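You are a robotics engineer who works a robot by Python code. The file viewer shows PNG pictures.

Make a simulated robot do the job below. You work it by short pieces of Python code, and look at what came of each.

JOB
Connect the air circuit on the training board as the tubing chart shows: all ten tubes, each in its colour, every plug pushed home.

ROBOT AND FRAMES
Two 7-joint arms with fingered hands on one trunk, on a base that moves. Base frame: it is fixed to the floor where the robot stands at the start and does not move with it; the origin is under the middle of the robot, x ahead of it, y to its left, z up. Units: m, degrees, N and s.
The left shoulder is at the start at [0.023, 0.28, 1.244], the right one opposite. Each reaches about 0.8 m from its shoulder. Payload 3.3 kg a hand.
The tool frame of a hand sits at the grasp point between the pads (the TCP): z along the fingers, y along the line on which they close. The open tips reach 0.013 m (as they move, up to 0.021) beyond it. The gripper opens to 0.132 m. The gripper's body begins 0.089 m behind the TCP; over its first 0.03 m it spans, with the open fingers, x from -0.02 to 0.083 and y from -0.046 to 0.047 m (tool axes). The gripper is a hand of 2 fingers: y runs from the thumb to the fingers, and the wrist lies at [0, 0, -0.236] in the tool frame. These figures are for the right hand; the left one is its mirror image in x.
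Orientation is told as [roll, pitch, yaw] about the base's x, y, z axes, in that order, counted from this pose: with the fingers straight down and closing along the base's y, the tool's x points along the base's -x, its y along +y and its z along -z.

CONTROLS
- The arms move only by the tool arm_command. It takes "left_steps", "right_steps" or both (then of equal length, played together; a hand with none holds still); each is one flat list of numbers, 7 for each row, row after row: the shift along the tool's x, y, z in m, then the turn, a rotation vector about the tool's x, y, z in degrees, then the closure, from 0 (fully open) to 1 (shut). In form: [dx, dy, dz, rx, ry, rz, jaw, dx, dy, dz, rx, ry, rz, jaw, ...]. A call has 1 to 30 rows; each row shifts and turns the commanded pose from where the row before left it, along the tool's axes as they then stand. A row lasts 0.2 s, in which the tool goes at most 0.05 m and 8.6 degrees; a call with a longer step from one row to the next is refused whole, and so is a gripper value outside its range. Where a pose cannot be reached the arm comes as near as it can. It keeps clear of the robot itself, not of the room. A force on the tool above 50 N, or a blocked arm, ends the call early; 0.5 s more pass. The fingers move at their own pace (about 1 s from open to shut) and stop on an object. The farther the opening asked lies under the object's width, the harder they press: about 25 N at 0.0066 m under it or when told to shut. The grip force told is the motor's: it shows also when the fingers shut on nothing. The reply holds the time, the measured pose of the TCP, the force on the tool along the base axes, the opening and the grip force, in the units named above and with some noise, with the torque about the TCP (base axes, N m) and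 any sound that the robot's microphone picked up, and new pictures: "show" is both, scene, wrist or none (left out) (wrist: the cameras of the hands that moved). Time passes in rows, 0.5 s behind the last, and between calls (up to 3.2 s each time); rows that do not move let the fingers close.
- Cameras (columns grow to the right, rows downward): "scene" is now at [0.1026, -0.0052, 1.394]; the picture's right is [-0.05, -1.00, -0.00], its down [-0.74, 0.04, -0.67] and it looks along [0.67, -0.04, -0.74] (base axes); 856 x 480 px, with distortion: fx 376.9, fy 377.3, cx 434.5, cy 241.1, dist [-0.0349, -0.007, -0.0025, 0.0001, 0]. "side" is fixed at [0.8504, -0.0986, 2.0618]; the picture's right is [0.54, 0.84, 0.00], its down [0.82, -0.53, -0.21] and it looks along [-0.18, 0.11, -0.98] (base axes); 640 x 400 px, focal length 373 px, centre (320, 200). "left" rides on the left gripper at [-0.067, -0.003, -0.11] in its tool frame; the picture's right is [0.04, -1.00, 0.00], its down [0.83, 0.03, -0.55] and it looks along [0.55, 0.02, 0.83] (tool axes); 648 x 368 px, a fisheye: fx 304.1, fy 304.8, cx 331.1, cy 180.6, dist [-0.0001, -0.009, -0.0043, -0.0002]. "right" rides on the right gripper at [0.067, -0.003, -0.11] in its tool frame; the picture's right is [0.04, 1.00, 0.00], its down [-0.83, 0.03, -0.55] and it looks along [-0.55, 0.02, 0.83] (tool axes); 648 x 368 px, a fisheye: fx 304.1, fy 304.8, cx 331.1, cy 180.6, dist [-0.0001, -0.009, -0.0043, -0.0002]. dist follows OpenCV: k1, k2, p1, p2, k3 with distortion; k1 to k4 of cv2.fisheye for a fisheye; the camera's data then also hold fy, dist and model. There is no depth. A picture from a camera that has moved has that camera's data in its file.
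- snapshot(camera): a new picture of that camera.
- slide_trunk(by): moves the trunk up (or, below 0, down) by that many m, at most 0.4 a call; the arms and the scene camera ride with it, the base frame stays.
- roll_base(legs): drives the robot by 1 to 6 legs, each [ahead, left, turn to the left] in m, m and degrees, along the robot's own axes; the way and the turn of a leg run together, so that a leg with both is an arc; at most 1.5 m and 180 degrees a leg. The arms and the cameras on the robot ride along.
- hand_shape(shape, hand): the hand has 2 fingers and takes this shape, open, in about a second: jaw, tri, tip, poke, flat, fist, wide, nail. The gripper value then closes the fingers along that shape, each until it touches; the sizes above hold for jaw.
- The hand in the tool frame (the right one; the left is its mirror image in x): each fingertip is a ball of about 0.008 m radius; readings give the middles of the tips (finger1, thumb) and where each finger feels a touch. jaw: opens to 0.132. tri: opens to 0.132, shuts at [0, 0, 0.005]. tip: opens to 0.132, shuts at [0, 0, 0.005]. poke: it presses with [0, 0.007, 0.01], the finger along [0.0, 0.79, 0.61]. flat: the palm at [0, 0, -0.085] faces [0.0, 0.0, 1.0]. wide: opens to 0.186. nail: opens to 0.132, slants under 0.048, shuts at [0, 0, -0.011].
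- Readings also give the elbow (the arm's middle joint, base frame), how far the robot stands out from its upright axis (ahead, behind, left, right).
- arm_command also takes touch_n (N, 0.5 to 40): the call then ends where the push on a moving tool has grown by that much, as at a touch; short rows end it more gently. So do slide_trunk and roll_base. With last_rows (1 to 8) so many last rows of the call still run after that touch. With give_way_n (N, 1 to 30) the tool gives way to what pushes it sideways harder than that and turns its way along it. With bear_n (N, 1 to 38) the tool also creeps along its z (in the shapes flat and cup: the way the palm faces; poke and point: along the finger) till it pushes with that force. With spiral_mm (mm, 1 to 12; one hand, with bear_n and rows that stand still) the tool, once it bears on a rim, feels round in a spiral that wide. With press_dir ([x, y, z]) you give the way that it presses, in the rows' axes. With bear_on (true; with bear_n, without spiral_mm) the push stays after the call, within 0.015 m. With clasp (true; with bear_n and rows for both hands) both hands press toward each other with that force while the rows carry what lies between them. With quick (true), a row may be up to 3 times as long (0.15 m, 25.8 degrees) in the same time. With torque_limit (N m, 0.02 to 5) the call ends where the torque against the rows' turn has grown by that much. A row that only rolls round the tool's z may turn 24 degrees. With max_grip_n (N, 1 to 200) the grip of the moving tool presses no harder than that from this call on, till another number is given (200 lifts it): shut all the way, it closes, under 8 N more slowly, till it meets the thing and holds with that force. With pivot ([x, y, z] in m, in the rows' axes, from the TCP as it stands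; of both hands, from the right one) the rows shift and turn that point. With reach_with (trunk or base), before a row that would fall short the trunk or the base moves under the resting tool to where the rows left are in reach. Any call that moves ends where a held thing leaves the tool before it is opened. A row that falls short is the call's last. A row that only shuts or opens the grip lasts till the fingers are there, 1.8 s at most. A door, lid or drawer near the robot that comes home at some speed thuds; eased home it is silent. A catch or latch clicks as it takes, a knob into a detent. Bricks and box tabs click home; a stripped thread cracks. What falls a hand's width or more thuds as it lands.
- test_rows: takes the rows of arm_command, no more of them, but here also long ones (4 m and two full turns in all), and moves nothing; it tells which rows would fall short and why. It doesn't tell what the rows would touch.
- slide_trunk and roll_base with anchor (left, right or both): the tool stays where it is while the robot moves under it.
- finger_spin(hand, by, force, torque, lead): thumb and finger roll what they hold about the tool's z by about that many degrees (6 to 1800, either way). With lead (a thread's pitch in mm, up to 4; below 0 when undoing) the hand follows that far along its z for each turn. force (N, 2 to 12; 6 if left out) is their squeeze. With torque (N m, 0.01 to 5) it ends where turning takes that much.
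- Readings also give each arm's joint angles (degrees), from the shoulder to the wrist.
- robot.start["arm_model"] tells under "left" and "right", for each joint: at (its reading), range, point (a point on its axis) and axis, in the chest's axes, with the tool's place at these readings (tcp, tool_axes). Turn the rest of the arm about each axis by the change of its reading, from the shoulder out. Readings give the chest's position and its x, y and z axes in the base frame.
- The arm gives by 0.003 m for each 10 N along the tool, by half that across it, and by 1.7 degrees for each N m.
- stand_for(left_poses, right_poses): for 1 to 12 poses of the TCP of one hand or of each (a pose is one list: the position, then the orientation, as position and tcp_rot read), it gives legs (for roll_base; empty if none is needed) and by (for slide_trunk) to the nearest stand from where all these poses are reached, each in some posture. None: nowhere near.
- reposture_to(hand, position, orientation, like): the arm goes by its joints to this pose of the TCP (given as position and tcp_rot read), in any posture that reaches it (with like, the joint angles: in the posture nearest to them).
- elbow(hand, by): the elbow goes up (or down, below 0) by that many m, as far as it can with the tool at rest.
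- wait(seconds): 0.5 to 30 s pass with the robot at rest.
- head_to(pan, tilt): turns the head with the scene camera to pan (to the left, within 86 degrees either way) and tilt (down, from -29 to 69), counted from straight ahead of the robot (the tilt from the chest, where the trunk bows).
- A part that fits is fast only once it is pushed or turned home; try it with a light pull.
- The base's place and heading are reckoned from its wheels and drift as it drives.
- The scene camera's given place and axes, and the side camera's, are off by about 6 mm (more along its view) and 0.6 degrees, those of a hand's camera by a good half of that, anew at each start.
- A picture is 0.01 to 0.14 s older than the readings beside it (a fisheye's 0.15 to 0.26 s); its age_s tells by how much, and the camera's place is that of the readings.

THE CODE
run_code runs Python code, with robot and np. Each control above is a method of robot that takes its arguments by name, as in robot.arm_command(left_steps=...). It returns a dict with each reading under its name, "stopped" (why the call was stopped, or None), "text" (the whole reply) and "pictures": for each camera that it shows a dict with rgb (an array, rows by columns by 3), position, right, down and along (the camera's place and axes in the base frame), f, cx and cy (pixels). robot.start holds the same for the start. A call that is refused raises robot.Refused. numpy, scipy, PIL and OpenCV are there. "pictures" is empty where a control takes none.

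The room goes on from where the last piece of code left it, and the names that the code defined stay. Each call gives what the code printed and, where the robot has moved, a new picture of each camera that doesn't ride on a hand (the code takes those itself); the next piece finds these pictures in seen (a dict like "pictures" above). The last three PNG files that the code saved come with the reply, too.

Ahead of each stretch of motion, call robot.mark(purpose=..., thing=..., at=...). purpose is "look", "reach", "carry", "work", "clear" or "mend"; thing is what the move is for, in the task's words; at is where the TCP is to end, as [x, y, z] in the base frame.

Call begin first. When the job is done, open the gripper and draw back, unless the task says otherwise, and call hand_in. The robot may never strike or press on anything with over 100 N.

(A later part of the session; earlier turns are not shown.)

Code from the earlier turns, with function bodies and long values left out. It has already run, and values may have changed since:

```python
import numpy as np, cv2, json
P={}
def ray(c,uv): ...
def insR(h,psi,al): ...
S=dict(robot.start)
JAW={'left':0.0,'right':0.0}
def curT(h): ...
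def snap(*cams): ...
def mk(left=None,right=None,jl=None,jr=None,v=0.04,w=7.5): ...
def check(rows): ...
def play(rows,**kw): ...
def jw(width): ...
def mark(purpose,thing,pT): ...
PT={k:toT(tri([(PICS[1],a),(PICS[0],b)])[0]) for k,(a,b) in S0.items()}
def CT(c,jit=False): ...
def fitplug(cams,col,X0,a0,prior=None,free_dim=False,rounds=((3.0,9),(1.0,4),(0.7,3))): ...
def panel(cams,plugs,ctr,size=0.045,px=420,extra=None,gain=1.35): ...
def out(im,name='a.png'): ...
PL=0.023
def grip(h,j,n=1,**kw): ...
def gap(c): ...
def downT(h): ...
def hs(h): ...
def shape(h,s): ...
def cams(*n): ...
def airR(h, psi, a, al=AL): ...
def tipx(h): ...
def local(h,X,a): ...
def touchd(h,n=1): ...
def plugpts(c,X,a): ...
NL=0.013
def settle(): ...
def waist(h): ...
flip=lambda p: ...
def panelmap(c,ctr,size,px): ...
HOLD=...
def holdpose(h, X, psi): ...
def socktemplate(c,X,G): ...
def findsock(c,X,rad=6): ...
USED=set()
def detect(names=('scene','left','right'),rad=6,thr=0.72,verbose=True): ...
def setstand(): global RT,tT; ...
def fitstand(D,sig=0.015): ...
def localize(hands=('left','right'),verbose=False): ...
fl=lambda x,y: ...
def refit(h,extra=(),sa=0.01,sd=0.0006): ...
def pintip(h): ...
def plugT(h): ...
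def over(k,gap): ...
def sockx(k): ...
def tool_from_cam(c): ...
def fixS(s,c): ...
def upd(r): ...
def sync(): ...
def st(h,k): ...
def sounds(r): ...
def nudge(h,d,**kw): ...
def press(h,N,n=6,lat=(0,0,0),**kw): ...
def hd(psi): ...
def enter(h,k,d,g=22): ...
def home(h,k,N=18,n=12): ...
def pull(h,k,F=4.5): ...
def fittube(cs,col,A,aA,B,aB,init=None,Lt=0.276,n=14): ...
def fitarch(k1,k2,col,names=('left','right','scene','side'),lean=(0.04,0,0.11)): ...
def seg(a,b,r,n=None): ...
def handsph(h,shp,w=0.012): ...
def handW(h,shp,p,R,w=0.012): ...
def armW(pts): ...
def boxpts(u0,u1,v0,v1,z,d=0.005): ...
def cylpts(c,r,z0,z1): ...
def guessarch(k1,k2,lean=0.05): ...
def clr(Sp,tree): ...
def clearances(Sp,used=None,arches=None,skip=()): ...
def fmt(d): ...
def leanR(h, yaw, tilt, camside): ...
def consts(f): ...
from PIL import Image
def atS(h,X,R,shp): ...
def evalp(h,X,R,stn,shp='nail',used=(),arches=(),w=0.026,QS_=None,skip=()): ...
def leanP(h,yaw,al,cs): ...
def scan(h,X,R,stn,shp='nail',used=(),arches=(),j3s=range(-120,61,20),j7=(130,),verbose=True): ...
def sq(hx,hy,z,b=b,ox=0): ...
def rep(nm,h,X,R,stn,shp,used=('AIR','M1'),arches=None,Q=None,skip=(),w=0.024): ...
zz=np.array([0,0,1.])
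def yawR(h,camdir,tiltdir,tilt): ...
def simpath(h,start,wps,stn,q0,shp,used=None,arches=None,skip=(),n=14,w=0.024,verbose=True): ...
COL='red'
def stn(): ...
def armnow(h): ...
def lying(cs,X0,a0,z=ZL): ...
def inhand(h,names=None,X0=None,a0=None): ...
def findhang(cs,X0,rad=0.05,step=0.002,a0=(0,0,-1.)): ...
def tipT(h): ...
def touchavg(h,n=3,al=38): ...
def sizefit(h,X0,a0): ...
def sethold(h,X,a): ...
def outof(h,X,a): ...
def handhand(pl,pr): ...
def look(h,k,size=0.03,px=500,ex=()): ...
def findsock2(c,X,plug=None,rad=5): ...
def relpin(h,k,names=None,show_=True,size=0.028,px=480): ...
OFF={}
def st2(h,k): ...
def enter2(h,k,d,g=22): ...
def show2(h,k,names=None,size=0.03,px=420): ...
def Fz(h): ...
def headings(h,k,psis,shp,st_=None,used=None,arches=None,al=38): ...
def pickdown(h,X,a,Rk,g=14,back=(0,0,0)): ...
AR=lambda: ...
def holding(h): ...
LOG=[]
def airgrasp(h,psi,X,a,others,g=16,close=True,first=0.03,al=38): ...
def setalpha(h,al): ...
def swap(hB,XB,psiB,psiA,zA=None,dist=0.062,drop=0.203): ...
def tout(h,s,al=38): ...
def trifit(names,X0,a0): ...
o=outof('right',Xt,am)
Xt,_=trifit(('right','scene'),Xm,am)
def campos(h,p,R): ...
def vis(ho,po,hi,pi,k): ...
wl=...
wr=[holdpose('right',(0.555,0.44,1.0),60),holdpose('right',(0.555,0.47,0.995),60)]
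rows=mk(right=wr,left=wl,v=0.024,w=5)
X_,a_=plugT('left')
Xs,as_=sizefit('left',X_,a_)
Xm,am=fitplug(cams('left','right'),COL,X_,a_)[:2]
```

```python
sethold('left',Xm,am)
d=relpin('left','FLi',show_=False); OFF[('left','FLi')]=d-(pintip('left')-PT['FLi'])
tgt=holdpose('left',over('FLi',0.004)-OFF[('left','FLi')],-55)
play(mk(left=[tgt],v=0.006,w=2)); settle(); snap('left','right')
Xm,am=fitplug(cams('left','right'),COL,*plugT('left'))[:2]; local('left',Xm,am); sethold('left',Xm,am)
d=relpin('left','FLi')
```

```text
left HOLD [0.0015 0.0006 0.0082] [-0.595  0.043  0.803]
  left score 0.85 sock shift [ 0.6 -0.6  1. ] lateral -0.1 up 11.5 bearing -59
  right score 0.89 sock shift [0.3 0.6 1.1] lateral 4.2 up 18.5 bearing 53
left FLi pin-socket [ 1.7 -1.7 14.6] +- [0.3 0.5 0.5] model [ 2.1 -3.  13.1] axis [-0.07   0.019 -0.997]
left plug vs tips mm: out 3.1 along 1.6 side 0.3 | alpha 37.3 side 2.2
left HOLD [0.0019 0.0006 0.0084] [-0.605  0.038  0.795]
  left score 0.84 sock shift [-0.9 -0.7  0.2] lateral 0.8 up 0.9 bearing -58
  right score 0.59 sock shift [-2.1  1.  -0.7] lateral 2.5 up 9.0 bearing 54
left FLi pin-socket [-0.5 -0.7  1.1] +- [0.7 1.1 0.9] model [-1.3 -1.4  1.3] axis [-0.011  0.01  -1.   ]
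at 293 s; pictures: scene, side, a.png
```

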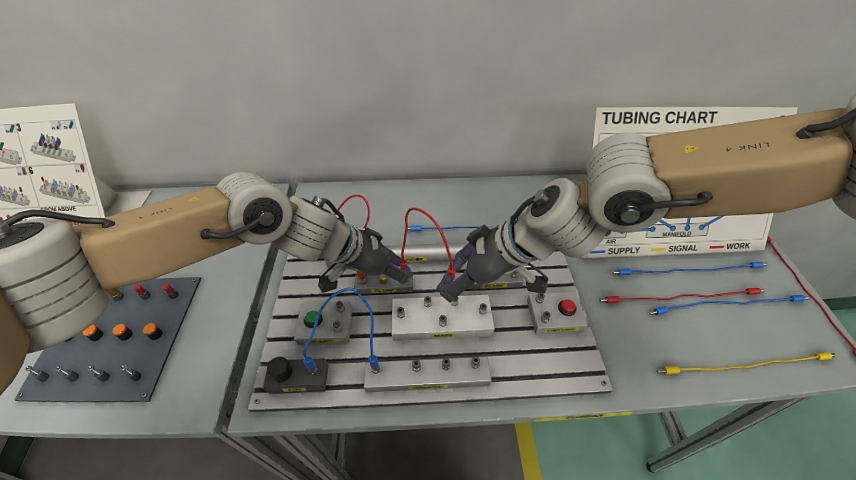

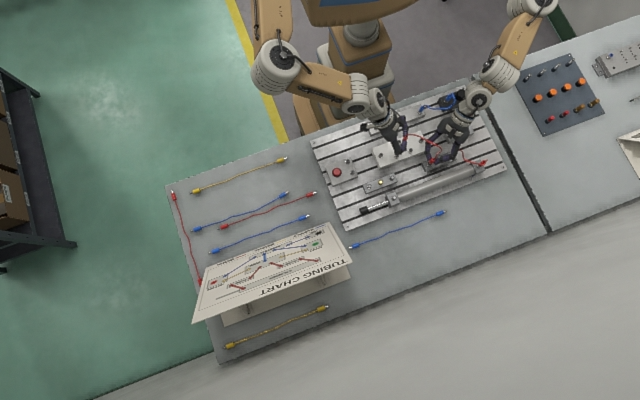

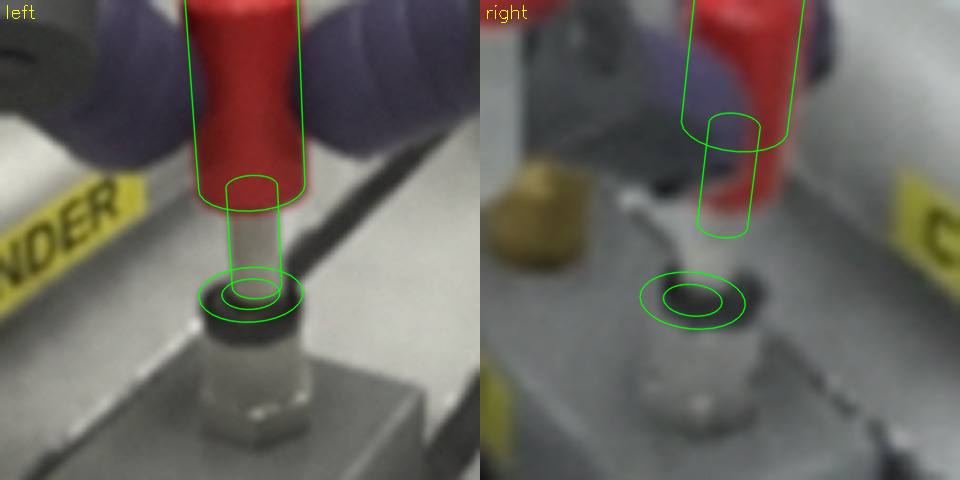

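```python
enter2('left','FLi',np.array([-0.0003,-0.0002,0.0015]),g=16); print(tout('left',S)); show2('left','FLi',('left','right'))
```

```text
STOP stopped in row 7 (left hand): the force on the tool changed by as much as was asked; the commanded pose now lies on the row's line, as far along as the tool got
left FLi pin-socket [-0.1  0.9 -2.1] F [-0.1 -0.  -0.8] g 6.9 w 0.0078 touch [[0.0001, 0.0073, 0.0062], [0.0011, -0.0043, 0.005]] heard None
out [0.5 1.7] al [1.6 0.1] apart 25.0 g 6.9
at 295 s; pictures: scene, side, a.png
```

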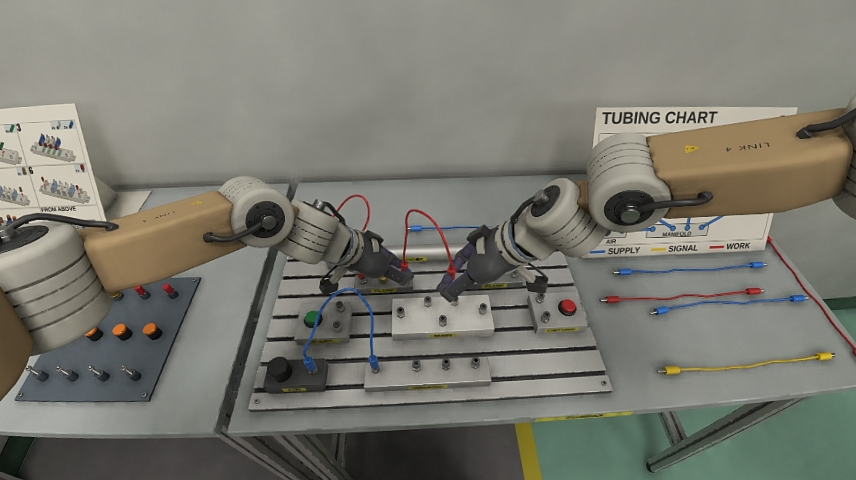

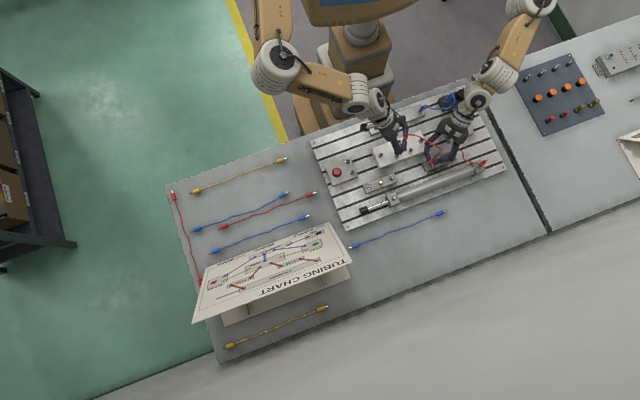

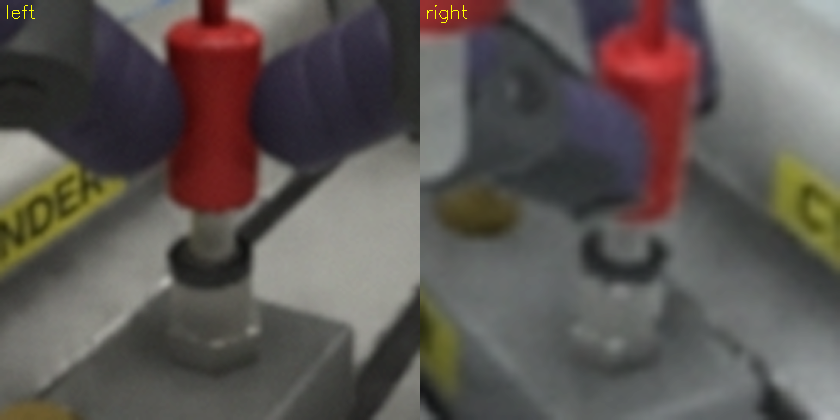

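```python
home('left','FLi',N=12,n=9); st2('left','FLi'); print(tout('left',S),S['left_contact_force']); show2('left','FLi',('left','right'))
```

```text
heard None None
left pin-socket mm [ 1.1 -0.7 -9.9] F [-0.5457  0.9812  8.51  ] w 0.0095 g 16.0 touch [[0.0009, 0.0065, 0.0054], [0.0004, -0.0051, 0.0039]]
left FLi pin-socket [ 2.1  0.5 -9.6] F [-0.5  1.   8.5] g 16.0 w 0.0095 touch [[0.0009, 0.0065, 0.0054], [0.0004, -0.0051, 0.0039]] heard None
out [2.3 0.7] al [ 0.6 -0.8] apart 22.2 g 16.0 [-1.2, 1.4, 11.7]
at 297 s; pictures: scene, side, a.png
```

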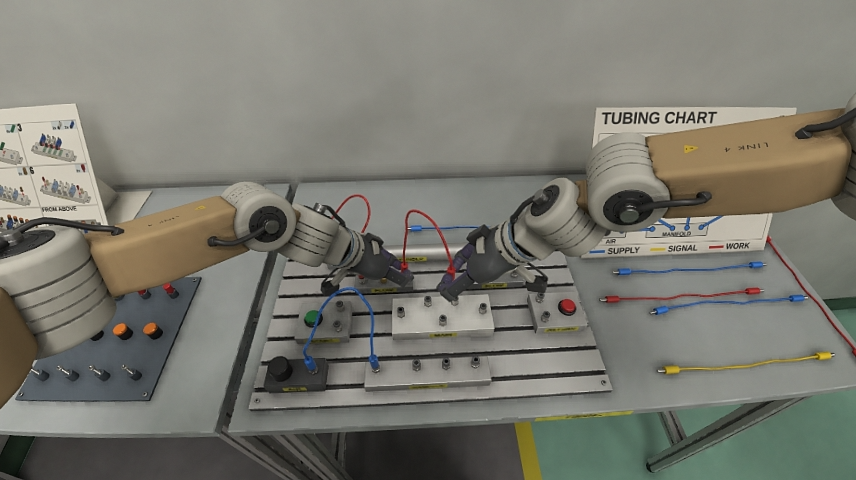

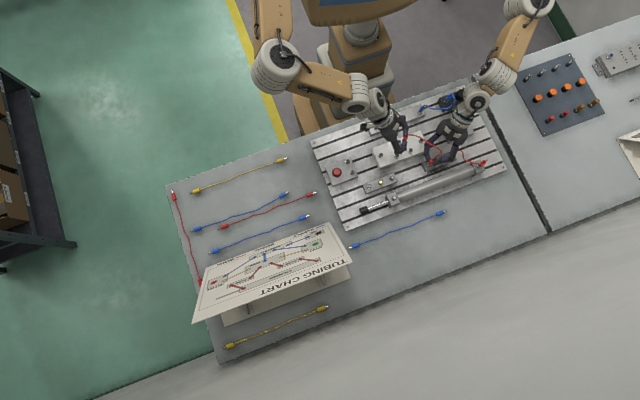

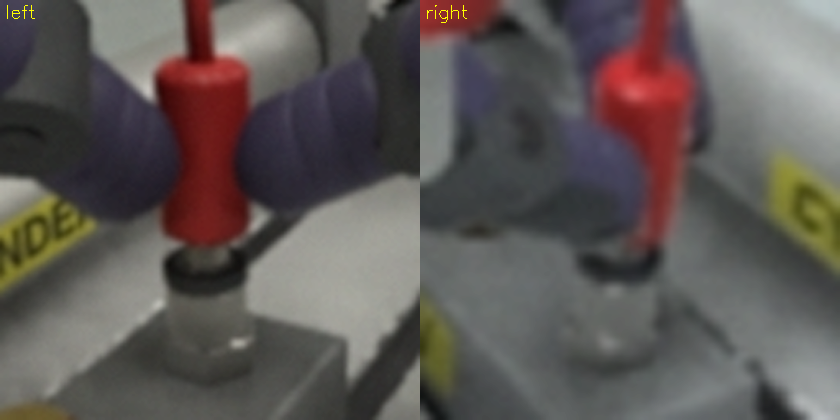

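```python
home('left','FLi',N=18,n=7); st2('left','FLi'); print(tout('left',S),S['left_contact_force']); show2('left','FLi',('left','right'))
```

```text
heard snap None
left pin-socket mm [  0.6  -1.4 -14.9] F [-1.5059  2.2968 13.95  ] w 0.0103 g 15.8 touch [[0.001, 0.0065, 0.0045], [0.0009, -0.0049, 0.0036]]
left FLi pin-socket [  1.5  -0.2 -14.7] F [-1.5  2.3 14. ] g 15.8 w 0.0103 touch [[0.001, 0.0065, 0.0045], [0.0009, -0.0049, 0.0036]] heard snap
out [1.8 1. ] al [-0.1 -1.4] apart 22.2 g 15.8 [-1.0, 2.8, 17.5]
at 299 s; pictures: scene, side, a.png
```

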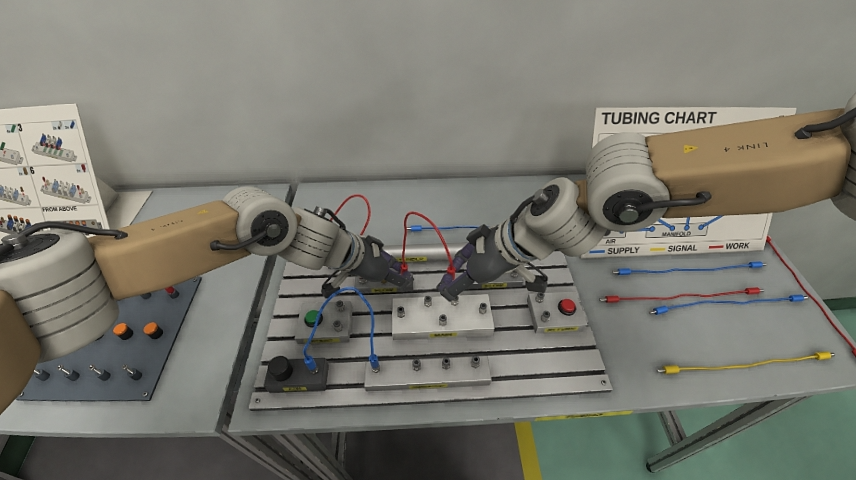

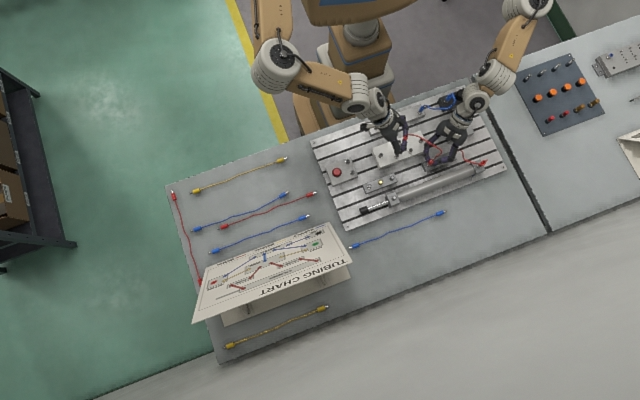

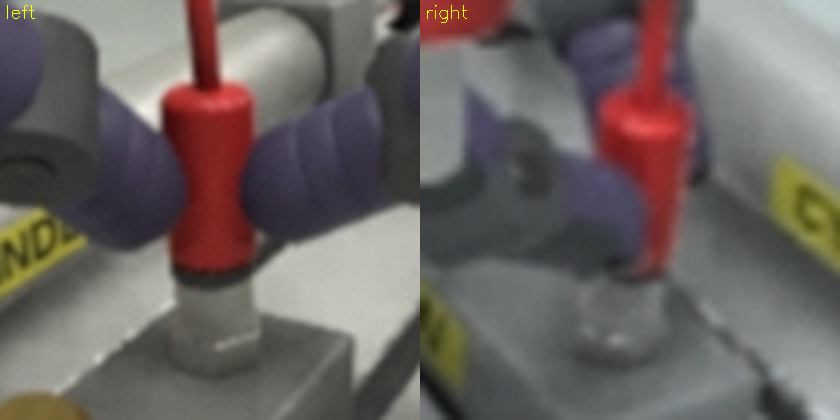

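```python
def pull2(h,k,F=4.0,cmp=0.0005):
    F0=Fz(h); nudge(h,zz*(F0+F)*cmp,v=0.004); hd_='heard' in S['text']; f=Fz(h)
    if f>-2.2 and not hd_:
        nudge(h,zz*(f+F)*0.00045,v=0.004); hd_='heard' in S['text']; f=Fz(h)
    snap('left','right'); o='left' if h=='right' else 'right'
    Image.fromarray(panel(cams(h,o),[],PT[k]+[0,0,0.008],size=0.03,px=300)).save('b.png')
    print('pull',k,'F0 %.1f -> %.1f'%(F0,f),'heard',S.get('heard') if hd_ else None)
    return (not hd_) and -8.5<f<-2.0
def refit2(h,o):
    X0,a0=plugT(h)
    Xm,am=fitplug(cams(h,o),COL,X0,a0,prior=lambda X,a:np.r_[(a-a0)/0.03,(X-X0)/0.003])[:2]; local(h,Xm,am); sethold(h,Xm,am)
if pull2('left','FLi'):
    USED.add('FLi'); p,R=curT('left')
    wl=[(p-0.008*hd(-55)+0.015*zz,R),(p-0.016*hd(-55)+0.065*zz,R)]
    wr=[holdpose('right',(0.567,0.50,0.965),60),holdpose('right',over('MArl',0.006),60)]
    mark('clear','red plug',wl[-1][0]); grip('left',jw(0.022),n=1)
    vis('left',wl[-1],'right',wr[-1],'MArl'); print('hh',handhand(wl[-1],wr[-1]))
    mark('carry','red tube',wr[-1][0])
    play(mk(left=wl,right=wr,v=0.014,w=4)); settle(); snap('left','right','scene'); refit2('right','left')
    d=relpin('right','MArl'); print(tout('right',S))
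```

```text
pull FLi F0 17.5 -> -4.7 heard None
vis [33. 29. 25.] dist 0.20 bearing -84 off-axis 30 vert -18
hh 0.049862579288335346
right plug vs tips mm: out -1.2 along 2.0 side -0.2 | alpha 35.2 side -1.1
right HOLD [ 0.0019 -0.001  -0.0107] [ 0.576 -0.02   0.817]
  right score 0.89 sock shift [0.3 0.3 0.7] lateral 1.3 up 5.9 bearing 61
  left score 0.94 sock shift [ 0.1  1.  -1.3] lateral -3.6 up 2.8 bearing -83
right MArl pin-socket [3.1 2.7 4.8] +- [0.3 0.5 0.4] model [3.6 3.4 5.2] axis [ 0.043 -0.006 -0.999]
out [0.8 0.9] al [2.3 2.2] apart 24.4 g 16.2
at 305 s; pictures: scene, side, b.png, a.png
```

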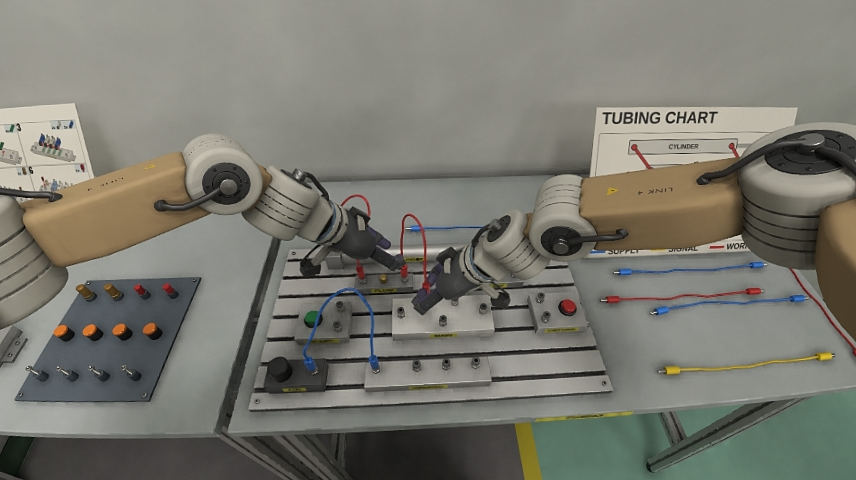

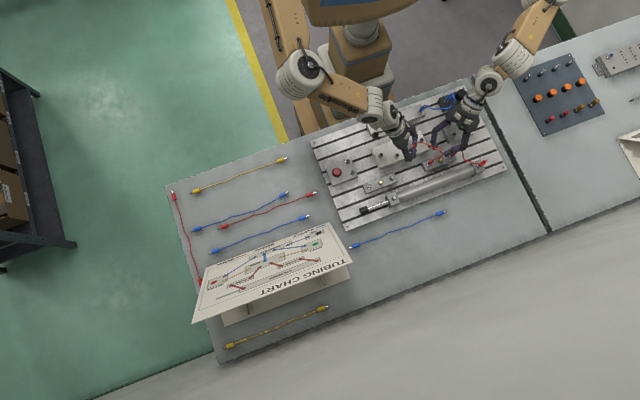

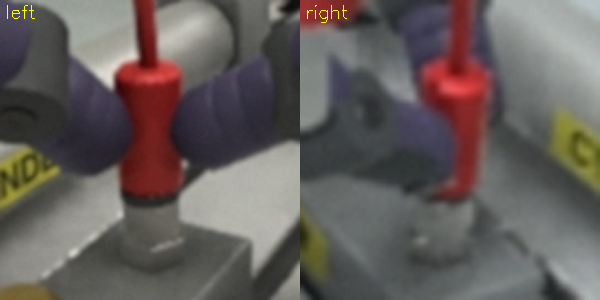

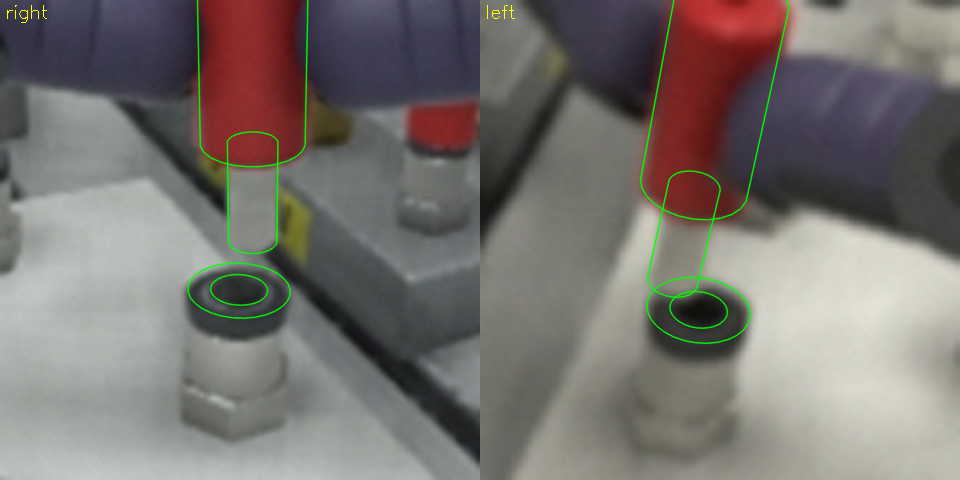

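```python
def ownup(h,k):
    X0,a0=plugT(h); c=CT(P[h]); vd=X0-c['position']; vd/=np.linalg.norm(vd)
    X,a=fitplug([c],COL,X0,a0,prior=lambda X,a:np.r_[(a-a0)/0.01,(X-X0)@vd/0.0005])[:2]; tip=X+a*(PL/2+NL)
    uv,s=findsock2(c,PT[k],(X,a)); rr=ray(c,uv); rr=rr[1] if isinstance(rr,tuple) else rr; rr=np.array(rr).ravel(); rr/=np.linalg.norm(rr)
    Sx=c['position']+rr*((PT[k]-c['position'])@rr); e1=np.cross(rr,zz); e1/=np.linalg.norm(e1); e2=np.cross(e1,rr)
    return (tip-Sx)@e1*1e3,(tip-Sx)@e2*1e3/e2[2],s
def finish(h,k,d,g=16):
    o='left' if h=='right' else 'right'
    e=enter2(h,k,d,g=g); lat,up,s=ownup(h,k); print('own view: lateral %.1f depth %.1f score %.2f'%(lat,up,s))
    im=panel(cams(h,o),[],PT[k]+[0,0,0.008],size=0.03,px=300)
    if not (e[2]<-0.0015 and up<-2.2 and abs(lat)<1.3):
        out(im); print('NOT PRESSED'); return False
    home(h,k,N=18,n=12); snapd='heard: snap' in S['text'] or ('heard' in S['text'] and 'snap' in str(S.get('heard')))
    print(tout(h,S),S[h+'_contact_force'])
    out(np.hstack([im,panel(cams(h,o),[],PT[k]+[0,0,0.008],size=0.03,px=300)]))
    if not snapd: print('NO SNAP'); return False
    ok=pull2(h,k)
    if ok: USED.add(k)
    return ok
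print(finish('right','MArl',d))
```

```text
STOP stopped in row 10 (right hand): the force on the tool changed by as much as was asked; the commanded pose now lies on the row's line, as far along as the tool got
right MArl pin-socket [-0.3 -2.2 -4.1] F [-0.4 -0.3  0. ] g 16.2 w 0.0073 touch [[0.001, 0.0057, -0.0082], [0.0002, -0.0078, -0.0093]] heard None
own view: lateral -0.2 depth -5.3 score 0.91
heard snap None
right pin-socket mm [  1.2  -0.3 -18.1] F [ 0.0192  0.1569 11.34  ] w 0.0093 g 16.4 touch [[0.0034, 0.0062, -0.0067], [0.004, -0.0068, -0.0057]]
out [0.7 2.1] al [6.6 7. ] apart 24.6 g 16.4 [0.3, -0.2, 17.9]
pull MArl F0 17.9 -> -2.7 heard None
True
at 312 s; pictures: scene, side, a.png, b.png
```

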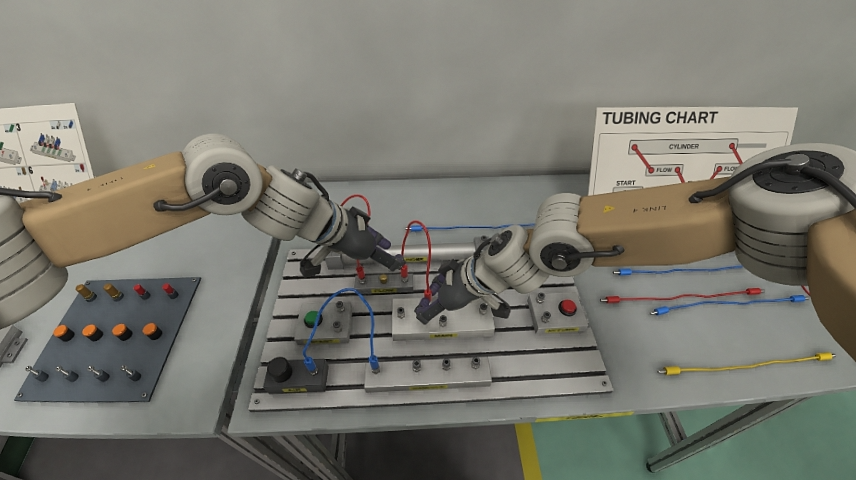

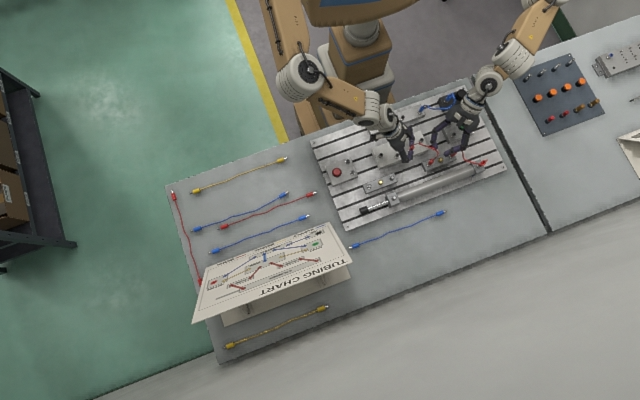

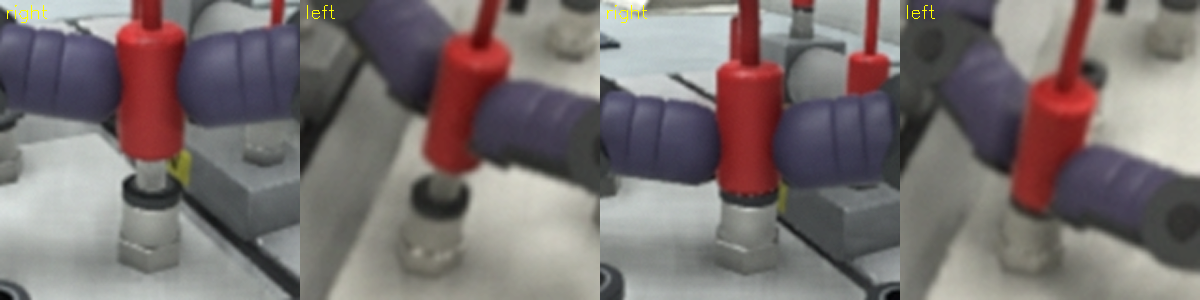

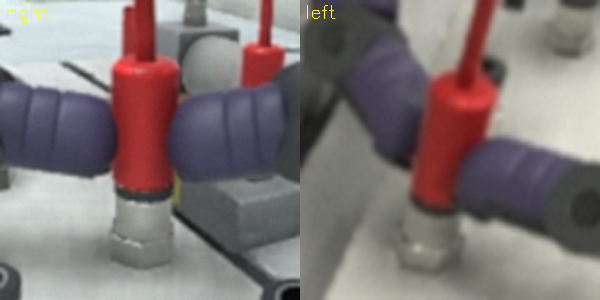

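```python
try: fitarch('FLi','MArl','red',lean=(0.01,0.0,0.11))
except Exception as e: print(e)
COL='yellow'
XY,aY=lying(cams('scene','side'),np.array([0.434,0.097,0.857]),np.array([0,1.,0])); print(XY,aY)
yw=np.degrees(np.arctan2(aY[1],aY[0]))
Rk=yawR('right',90,70,8); Xk=atS('right',XY+.002*zz,Rk,'nail'); pre=Xk+0.035*zz
p,R=curT('right')
wr=[(p-0.010*hd(60)+0.010*zz,R),(p-0.05*hd(60)+0.05*zz,yawR('right',235,60,37)),(np.array([0.49,0.30,1.01]),yawR('right',175,60,25)),(np.array([0.44,0.14,0.96]),yawR('right',110,65,12)),(pre,Rk)]
p,R=curT('left')
wl=[(p+[-0.01,0,0.06],R),(np.array([0.52,0.52,1.09]),insR('left',-50,38))]
q=simpath('right',curT('right'),wr,stn(),S['right_joint angles'],'nail',n=6,arches=AR(),skip=('MArl',))
q=simpath('left',curT('left'),wl,stn(),S['left_joint angles'],'jaw',n=4,arches=AR())
rows=mk(right=wr,left=wl,jr=jw(0.024),jl=jw(0.028),v=0.04,w=8.2); print(len(rows['right'])); check(rows)
```

```text
apex [0.6146 0.5228 1.0431] max u 0.6350980259277998
[0.4323 0.0973 0.857 ] [-0.0015  1.      0.    ]
[0.571 0.515 0.906] e0.000 [ 71  15 -99  76 -34 -13 -10] | H wall 367 chart 285 board 19 plugs 25 tubes 8 | A wall 426 chart 298 board 148 plugs 136 tubes 99
[0.524 0.414 0.984] e0.000 [ 68  40 -79 104 -53 -15  14] | H wall 425 chart 249 board 93 plugs 77 tubes 103 | A wall 466 chart 315 board 229 plugs 221 tubes 233
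[0.498 0.325 1.009] e0.000 [ 71  50 -72 112 -69 -10  50] | H wall 458 chart 255 board 115 plugs 106 tubes 176 | A wall 481 chart 335 board 273 plugs 273 tubes 306
[0.47  0.243 1.004] e0.000 [ 73  59 -72 112 -76  -4  77] | H wall 481 chart 269 board 128 plugs 129 tubes 249 | A wall 490 chart 344 board 292 plugs 300 tubes 359
[0.446 0.166 0.975] e0.000 [ 69  66 -72 108 -78  -3  97] | H wall 488 chart 249 board 125 plugs 155 tubes 331 | A wall 502 chart 343 board 293 plugs 309 tubes 403
[0.434 0.099 0.883] e0.000 [ 53  64 -68  89 -72  -9 109] | H wall 489 chart 207 board 112 plugs 183 tubes 362 | A wall 496 chart 299 board 231 plugs 271 tubes 418
[0.62  0.568 0.979] e0.000 [ 71  18 -77  74 -53 -18 -14] | H wall 329 chart 392 board 75 plugs 47 tubes 14 | A wall 389 chart 516 board 206 plugs 185 tubes 93
[0.611 0.568 1.037] e0.000 [ 75  19 -71  81 -63 -19  -6] | H wall 338 chart 405 board 133 plugs 104 tubes 24 | A wall 398 chart 535 board 260 plugs 239 tubes 148
[0.58  0.555 1.072] e0.000 [ 79  20 -71  93 -69 -21   9] | H wall 371 chart 413 board 171 plugs 130 tubes 40 | A wall 431 chart 552 board 289 plugs 266 tubes 179
[0.52 0.52 1.09] e0.000 [ 84  16 -77 107 -72 -26  33] | H wall 433 chart 418 board 190 plugs 149 tubes 71 | A wall 489 chart 568 board 310 plugs 284 tubes 205
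22
22 rows: every row is in reach
left fingertips at the last pose, as now bent (base frame): [[0.602, 0.381, 1.087], [0.636, 0.4, 1.087]]
right fingertips at the last pose, as now bent (base frame): [[0.459, -0.009, 0.894], [0.437, -0.004, 0.893]]
at 312 s; pictures: scene, side
```

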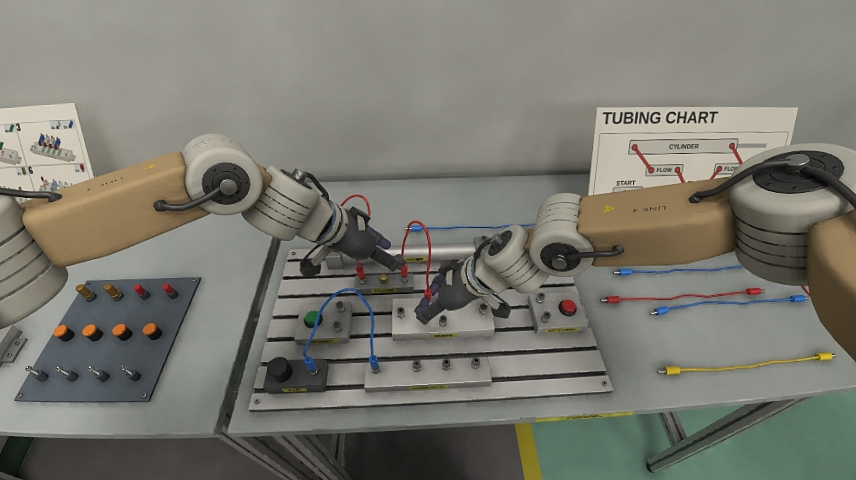

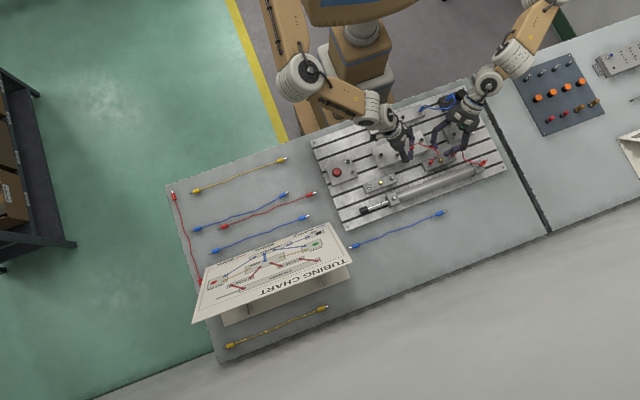

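```python
mark('clear','red plug',wr[1][0]); grip('right',jw(0.022),n=1)
mark('reach','near yellow tube',Xk)
rows=mk(right=wr,left=wl,jr=jw(0.024),jl=jw(0.028),v=0.04,w=8.2)
play(rows); settle(); snap('right','left','scene','side')
X,a=lying(cams('right'),XY,aY); print(X,a,np.degrees(np.arctan2(a[1],a[0])),tipT('right'))
out(panel(cams('right'),[(X,a)],X,size=0.06,px=400))
COL='red'; fitarch('FLi','MArl','red',lean=(0.01,0.0,0.11)); fitarch('CL','FLo','red',lean=(0.04,-0.04,0.1)); COL='yellow'
```

```text
[0.4342 0.1018 0.857 ] [0.0049 1.     0.    ] 89.72034236132015 [0.4342 0.0954 0.8941]
apex [0.6215 0.5164 1.0431] max u 0.6477408795817102
apex [0.7033 0.617  1.0329] max u 0.7126120263297325
at 319 s; pictures: scene, side, a.png
```

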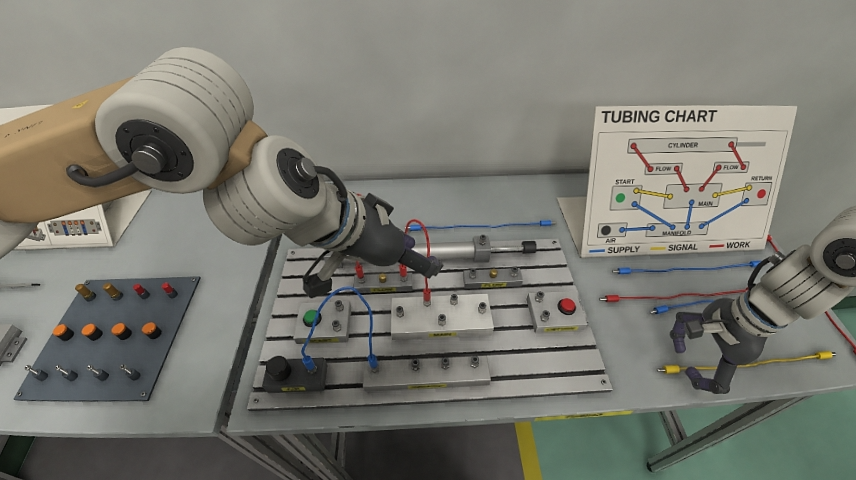

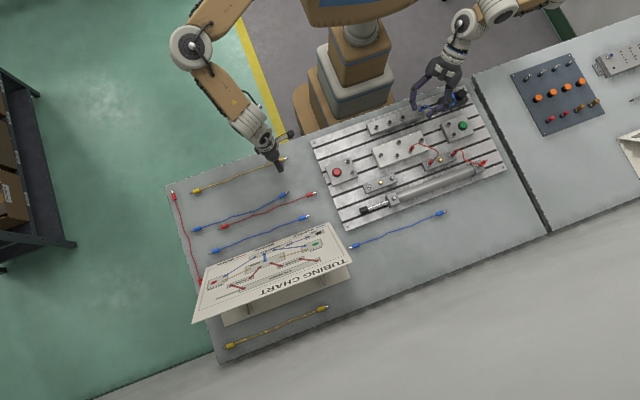

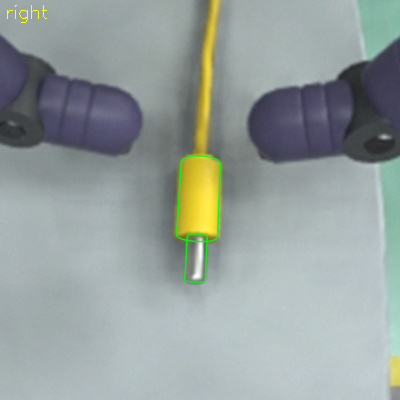

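```python
Rk=yawR('right',90,90,6)
ok=pickdown('right',X,a,Rk)
headings('left','STy',(-100,-90,-75,-60),'jaw')
headings('right','MAyl',(5,15,25,90,105),'jaw'); headings('right','MAyl',(5,15,75,90,105),'nail')
```

```text
clear wall 485 chart 192 board 102 plugs 156 tubes 346
STOP stopped in row 7 (right hand): the force on the tool changed by as much as was asked; the commanded pose now lies on the row's line, as far along as the tool got
right t 322.7 w 0.024 g 0.2 tips [[0.0003, 0.0201, -0.0115], [0.0002, -0.0201, -0.0113]] touch [None, [-0.0046, -0.014, -0.0036]] F [0.1, 0.0, 1.3] T [0.4364 0.1032 0.8482]
plug-tips along -1.2 side -3.1
right t 324.8 w 0.0098 g 6.1 tips [[0.0, 0.0108, -0.012], [0.0002, -0.0137, -0.0117]] touch [[0.0004, 0.0064, -0.0098], [-0.0016, -0.007, -0.0113]] F [-0.6, -0.12, 2.92] T [0.4368 0.1042 0.8452]
right t 326.7 w 0.0081 g 14.1 tips [[0.0004, 0.0108, -0.0117], [0.0003, -0.0128, -0.0124]] touch [[0.0001, 0.0055, -0.0106], [0.0007, -0.0072, -0.0113]] F [0.07, -0.07, -0.34] T [0.4362 0.1049 0.8602]
right plug vs tips mm: out -1.2 along 0.6 side -0.8 | alpha 93.5 side 0.5
left STy -100 e0.000 [  78   15 -108   38  -52   44  -67] | H board 19 plugs 13 tubes 40 | A tubes 139 chart 604
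left STy -90 e0.000 [ 73  25 -92  55 -53  25 -58] | H board 19 plugs 12 tubes 46 | A tubes 130 chart 613
left STy -75 e0.000 [ 65  34 -82  73 -49   7 -42] | H board 19 plugs 12 tubes 40 | A tubes 115 chart 620
left STy -60 e0.000 [ 59  38 -77  86 -44  -9 -27] | H board 19 plugs 13 tubes 25 | A tubes 98 chart 619
right MAyl 5 e0.000 [ 49  -5 -72  75 -45 -77  22] | H board 20 plugs 21 tubes -0 | A tubes 88 chart 388
right MAyl 15 e0.000 [ 52   0 -75  80 -47 -68  20] | H board 20 plugs 16 tubes 6 | A tubes 96 chart 377
right MAyl 25 e0.000 [ 54   4 -77  84 -46 -59  13] | H board 20 plugs 10 tubes 12 | A tubes 105 chart 370
right MAyl 90 e0.000 [ 71   4 -89  50 -51  13 -47] | H board 20 plugs 17 tubes -13 | A tubes 70 chart 275
right MAyl 105 e0.000 [  78   -9 -122   29  -34   49  -42] | H board 20 plugs 26 tubes -21 | A tubes 55 chart 255
right MAyl 5 e0.000 [ 51  -6 -76  71 -41 -73  21] | H board 21 plugs 10 tubes -9 | A tubes 73 chart 388
right MAyl 15 e0.000 [ 52  -1 -77  76 -41 -65  15] | H board 21 plugs 4 tubes 2 | A tubes 82 chart 378
right MAyl 75 e0.000 [ 63   8 -81  63 -47  -7 -34] | H board 21 plugs 13 tubes -9 | A tubes 73 chart 295
right MAyl 90 e0.000 [ 70   1 -90  45 -50  14 -48] | H board 21 plugs 23 tubes -14 | A tubes 57 chart 278
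right MAyl 105 e0.000 [  76  -11 -126   26  -29   51  -38] | H board 21 plugs 17 tubes -30 | A tubes 42 chart 260
at 327 s; pictures: scene, side, a.png
```

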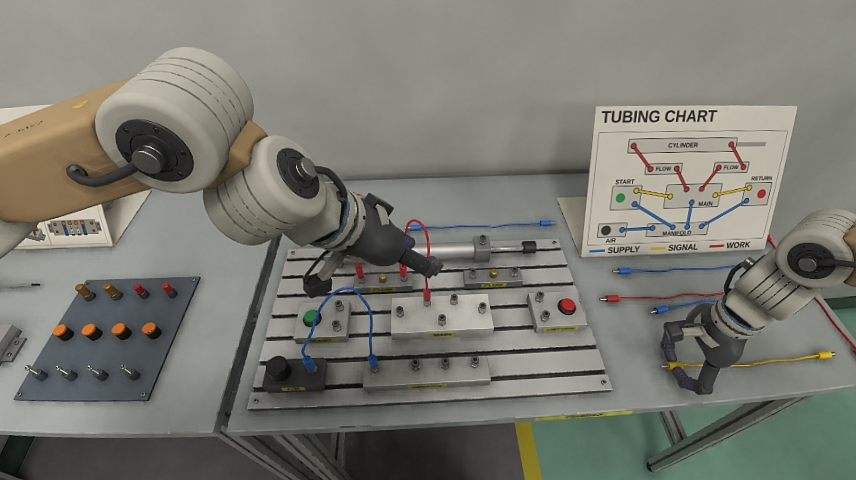

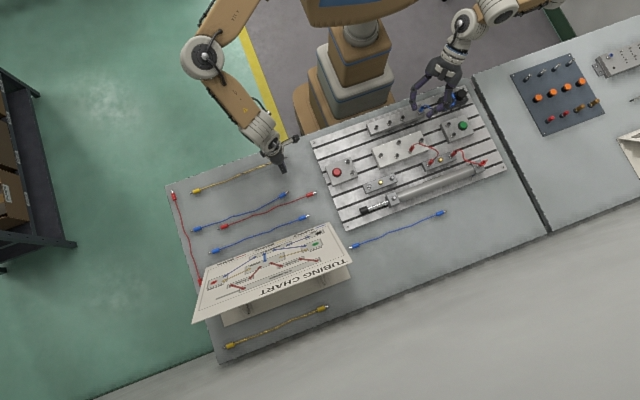

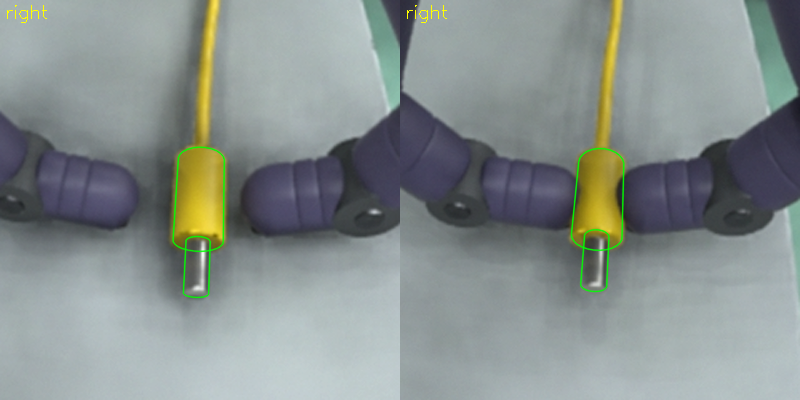

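```python
wr=[(np.array([0.44,0.09,0.97]),yawR('right',94,80,12)),(np.array([0.46,0.06,1.12]),yawR('right',122,62,22)),(np.array([0.485,0.15,1.215]),yawR('right',180,56,24)),(np.array([0.505,0.32,1.24]),insR('right',55,22))]
wl=[(np.array([0.515,0.475,1.05]),insR('left',-56,38)),(np.array([0.513,0.435,1.008]),insR('left',-60,38))]
q=simpath('right',curT('right'),wr,stn(),S['right_joint angles'],'nail',n=5,arches=AR(),w=0.01)
rows=mk(right=wr,left=wl,v=0.026,w=6.5); print(len(rows['right'])); check(rows)
```

```text
[0.436 0.105 0.86 ] e0.000 [ 68  60 -93  86 -63  -4 114] | H wall 489 chart 199 board 102 plugs 159 tubes 344 | A wall 482 chart 277 board 206 plugs 244 tubes 394
[0.453 0.065 1.084] e0.000 [ 113   75 -105   91  -84   20   86] | H wall 482 chart 299 board 268 plugs 302 tubes 446 | A wall 501 chart 393 board 432 plugs 455 tubes 543
[0.474 0.094 1.184] e0.000 [ 140   69 -122   91  -84   32   49] | H wall 483 chart 346 board 334 plugs 354 tubes 440 | A wall 501 chart 439 board 483 plugs 508 tubes 547
[0.49  0.183 1.224] e0.000 [ 135   59 -107  100  -83   31   31] | H wall 466 chart 347 board 339 plugs 348 tubes 381 | A wall 486 chart 452 board 483 plugs 508 tubes 531
[0.505 0.32  1.24 ] e0.000 [129  40 -98 103 -76  29  15] | H wall 435 chart 345 board 349 plugs 342 tubes 294 | A wall 469 chart 455 board 483 plugs 504 tubes 455
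30
30 rows: every row is in reach
left fingertips at the last pose, as now bent (base frame): [[0.574, 0.301, 1.006], [0.616, 0.315, 1.006]]
right fingertips at the last pose, as now bent (base frame): [[0.552, 0.204, 1.251], [0.569, 0.187, 1.251]]
at 327 s; pictures: scene, side
```

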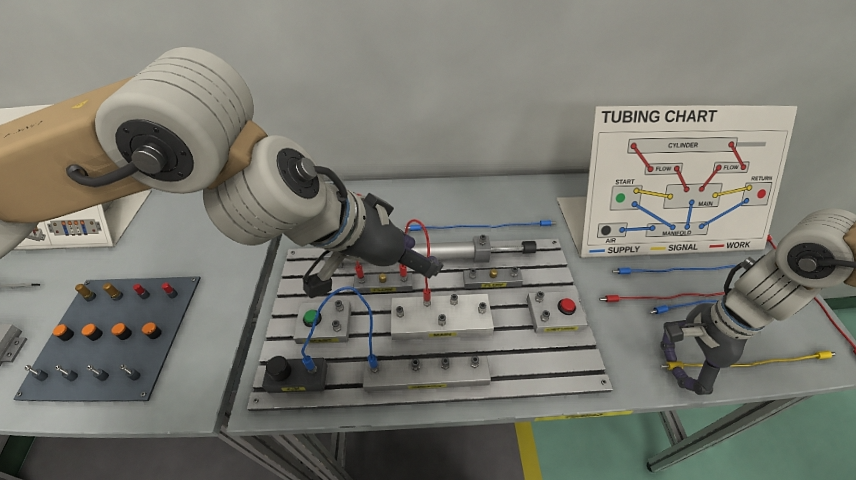

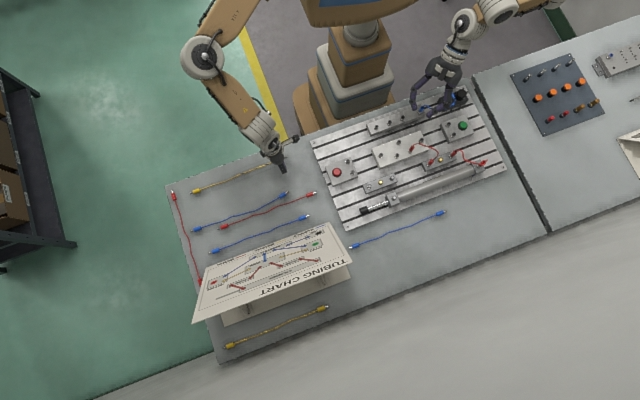

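```python
mark('carry','yellow tube',wr[-1][0])
play(rows); upd(robot.wait(seconds=1.0)); snap('left','right','scene'); print(tout('right',S,90))
cs=cams('left','right','scene')
Xh,ah=findhang(cs,np.array([0.545,0.38,1.003]),rad=0.036); print(Xh,ah)
out(panel(cs,[(Xh,ah)],Xh,size=0.04,px=360))
```

```text
out [1.4 1.7] al [-0.1  0.3] apart 22.4 g 14.4
[0.5562 0.3724 1.    ] [-0.0017 -0.0069 -1.    ]
at 336 s; pictures: scene, side, a.png
```

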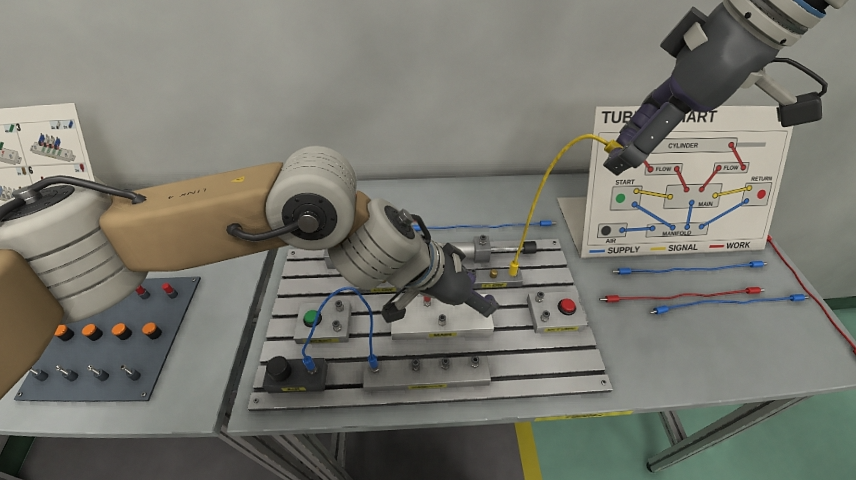

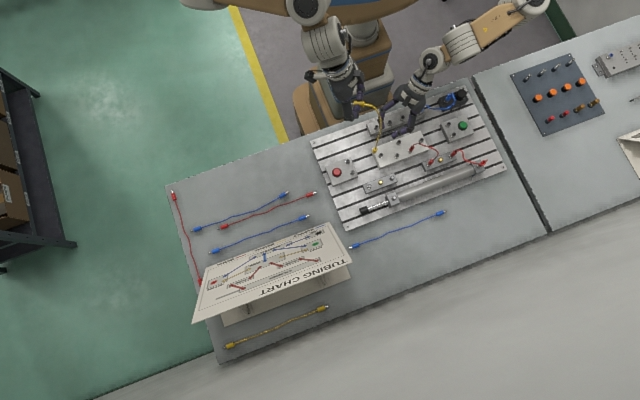

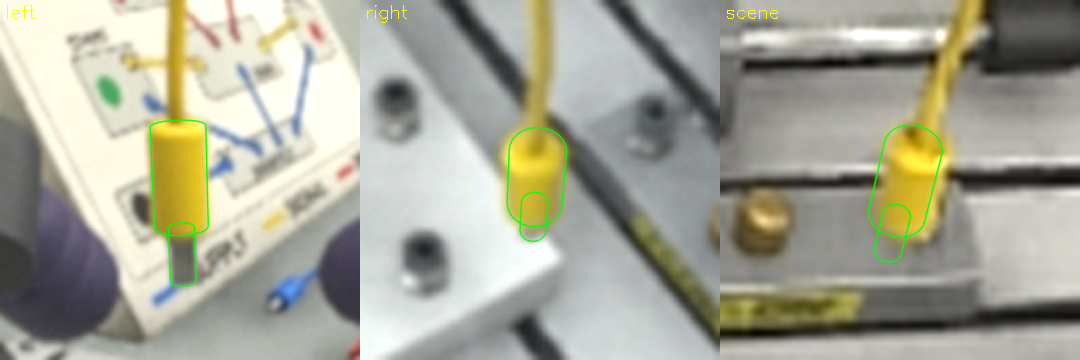

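```python
Xs,as_=airgrasp('left',-60,Xh,ah,('right','scene'),close=False)
print('tri',np.round(outof('left',*trifit(('left','right'),Xs,ah))[:3],1),'size(ah)',np.round(outof('left',*sizefit('left',Xs,ah))[:3],1)); print(LOG)
```

```text
multi out 1.2 | size out 0.2 along 2.3 side -1.3
left plug vs tips mm: out 1.2 along 2.7 side -1.2 | alpha 39.2 side 0.9
tri [ 0.9  2.6 -1.3] size(ah) [ 0.1  2.3 -1.3]
[('left', 'red', 'jaw', np.float64(2.5), np.float64(-2.1), np.float64(0.3), np.float64(0.3)), ('right', 'red', 'nail', np.float64(2.5), np.float64(1.2), np.float64(1.4), np.float64(3.9))]
at 338 s; pictures: scene, side, a.png
```

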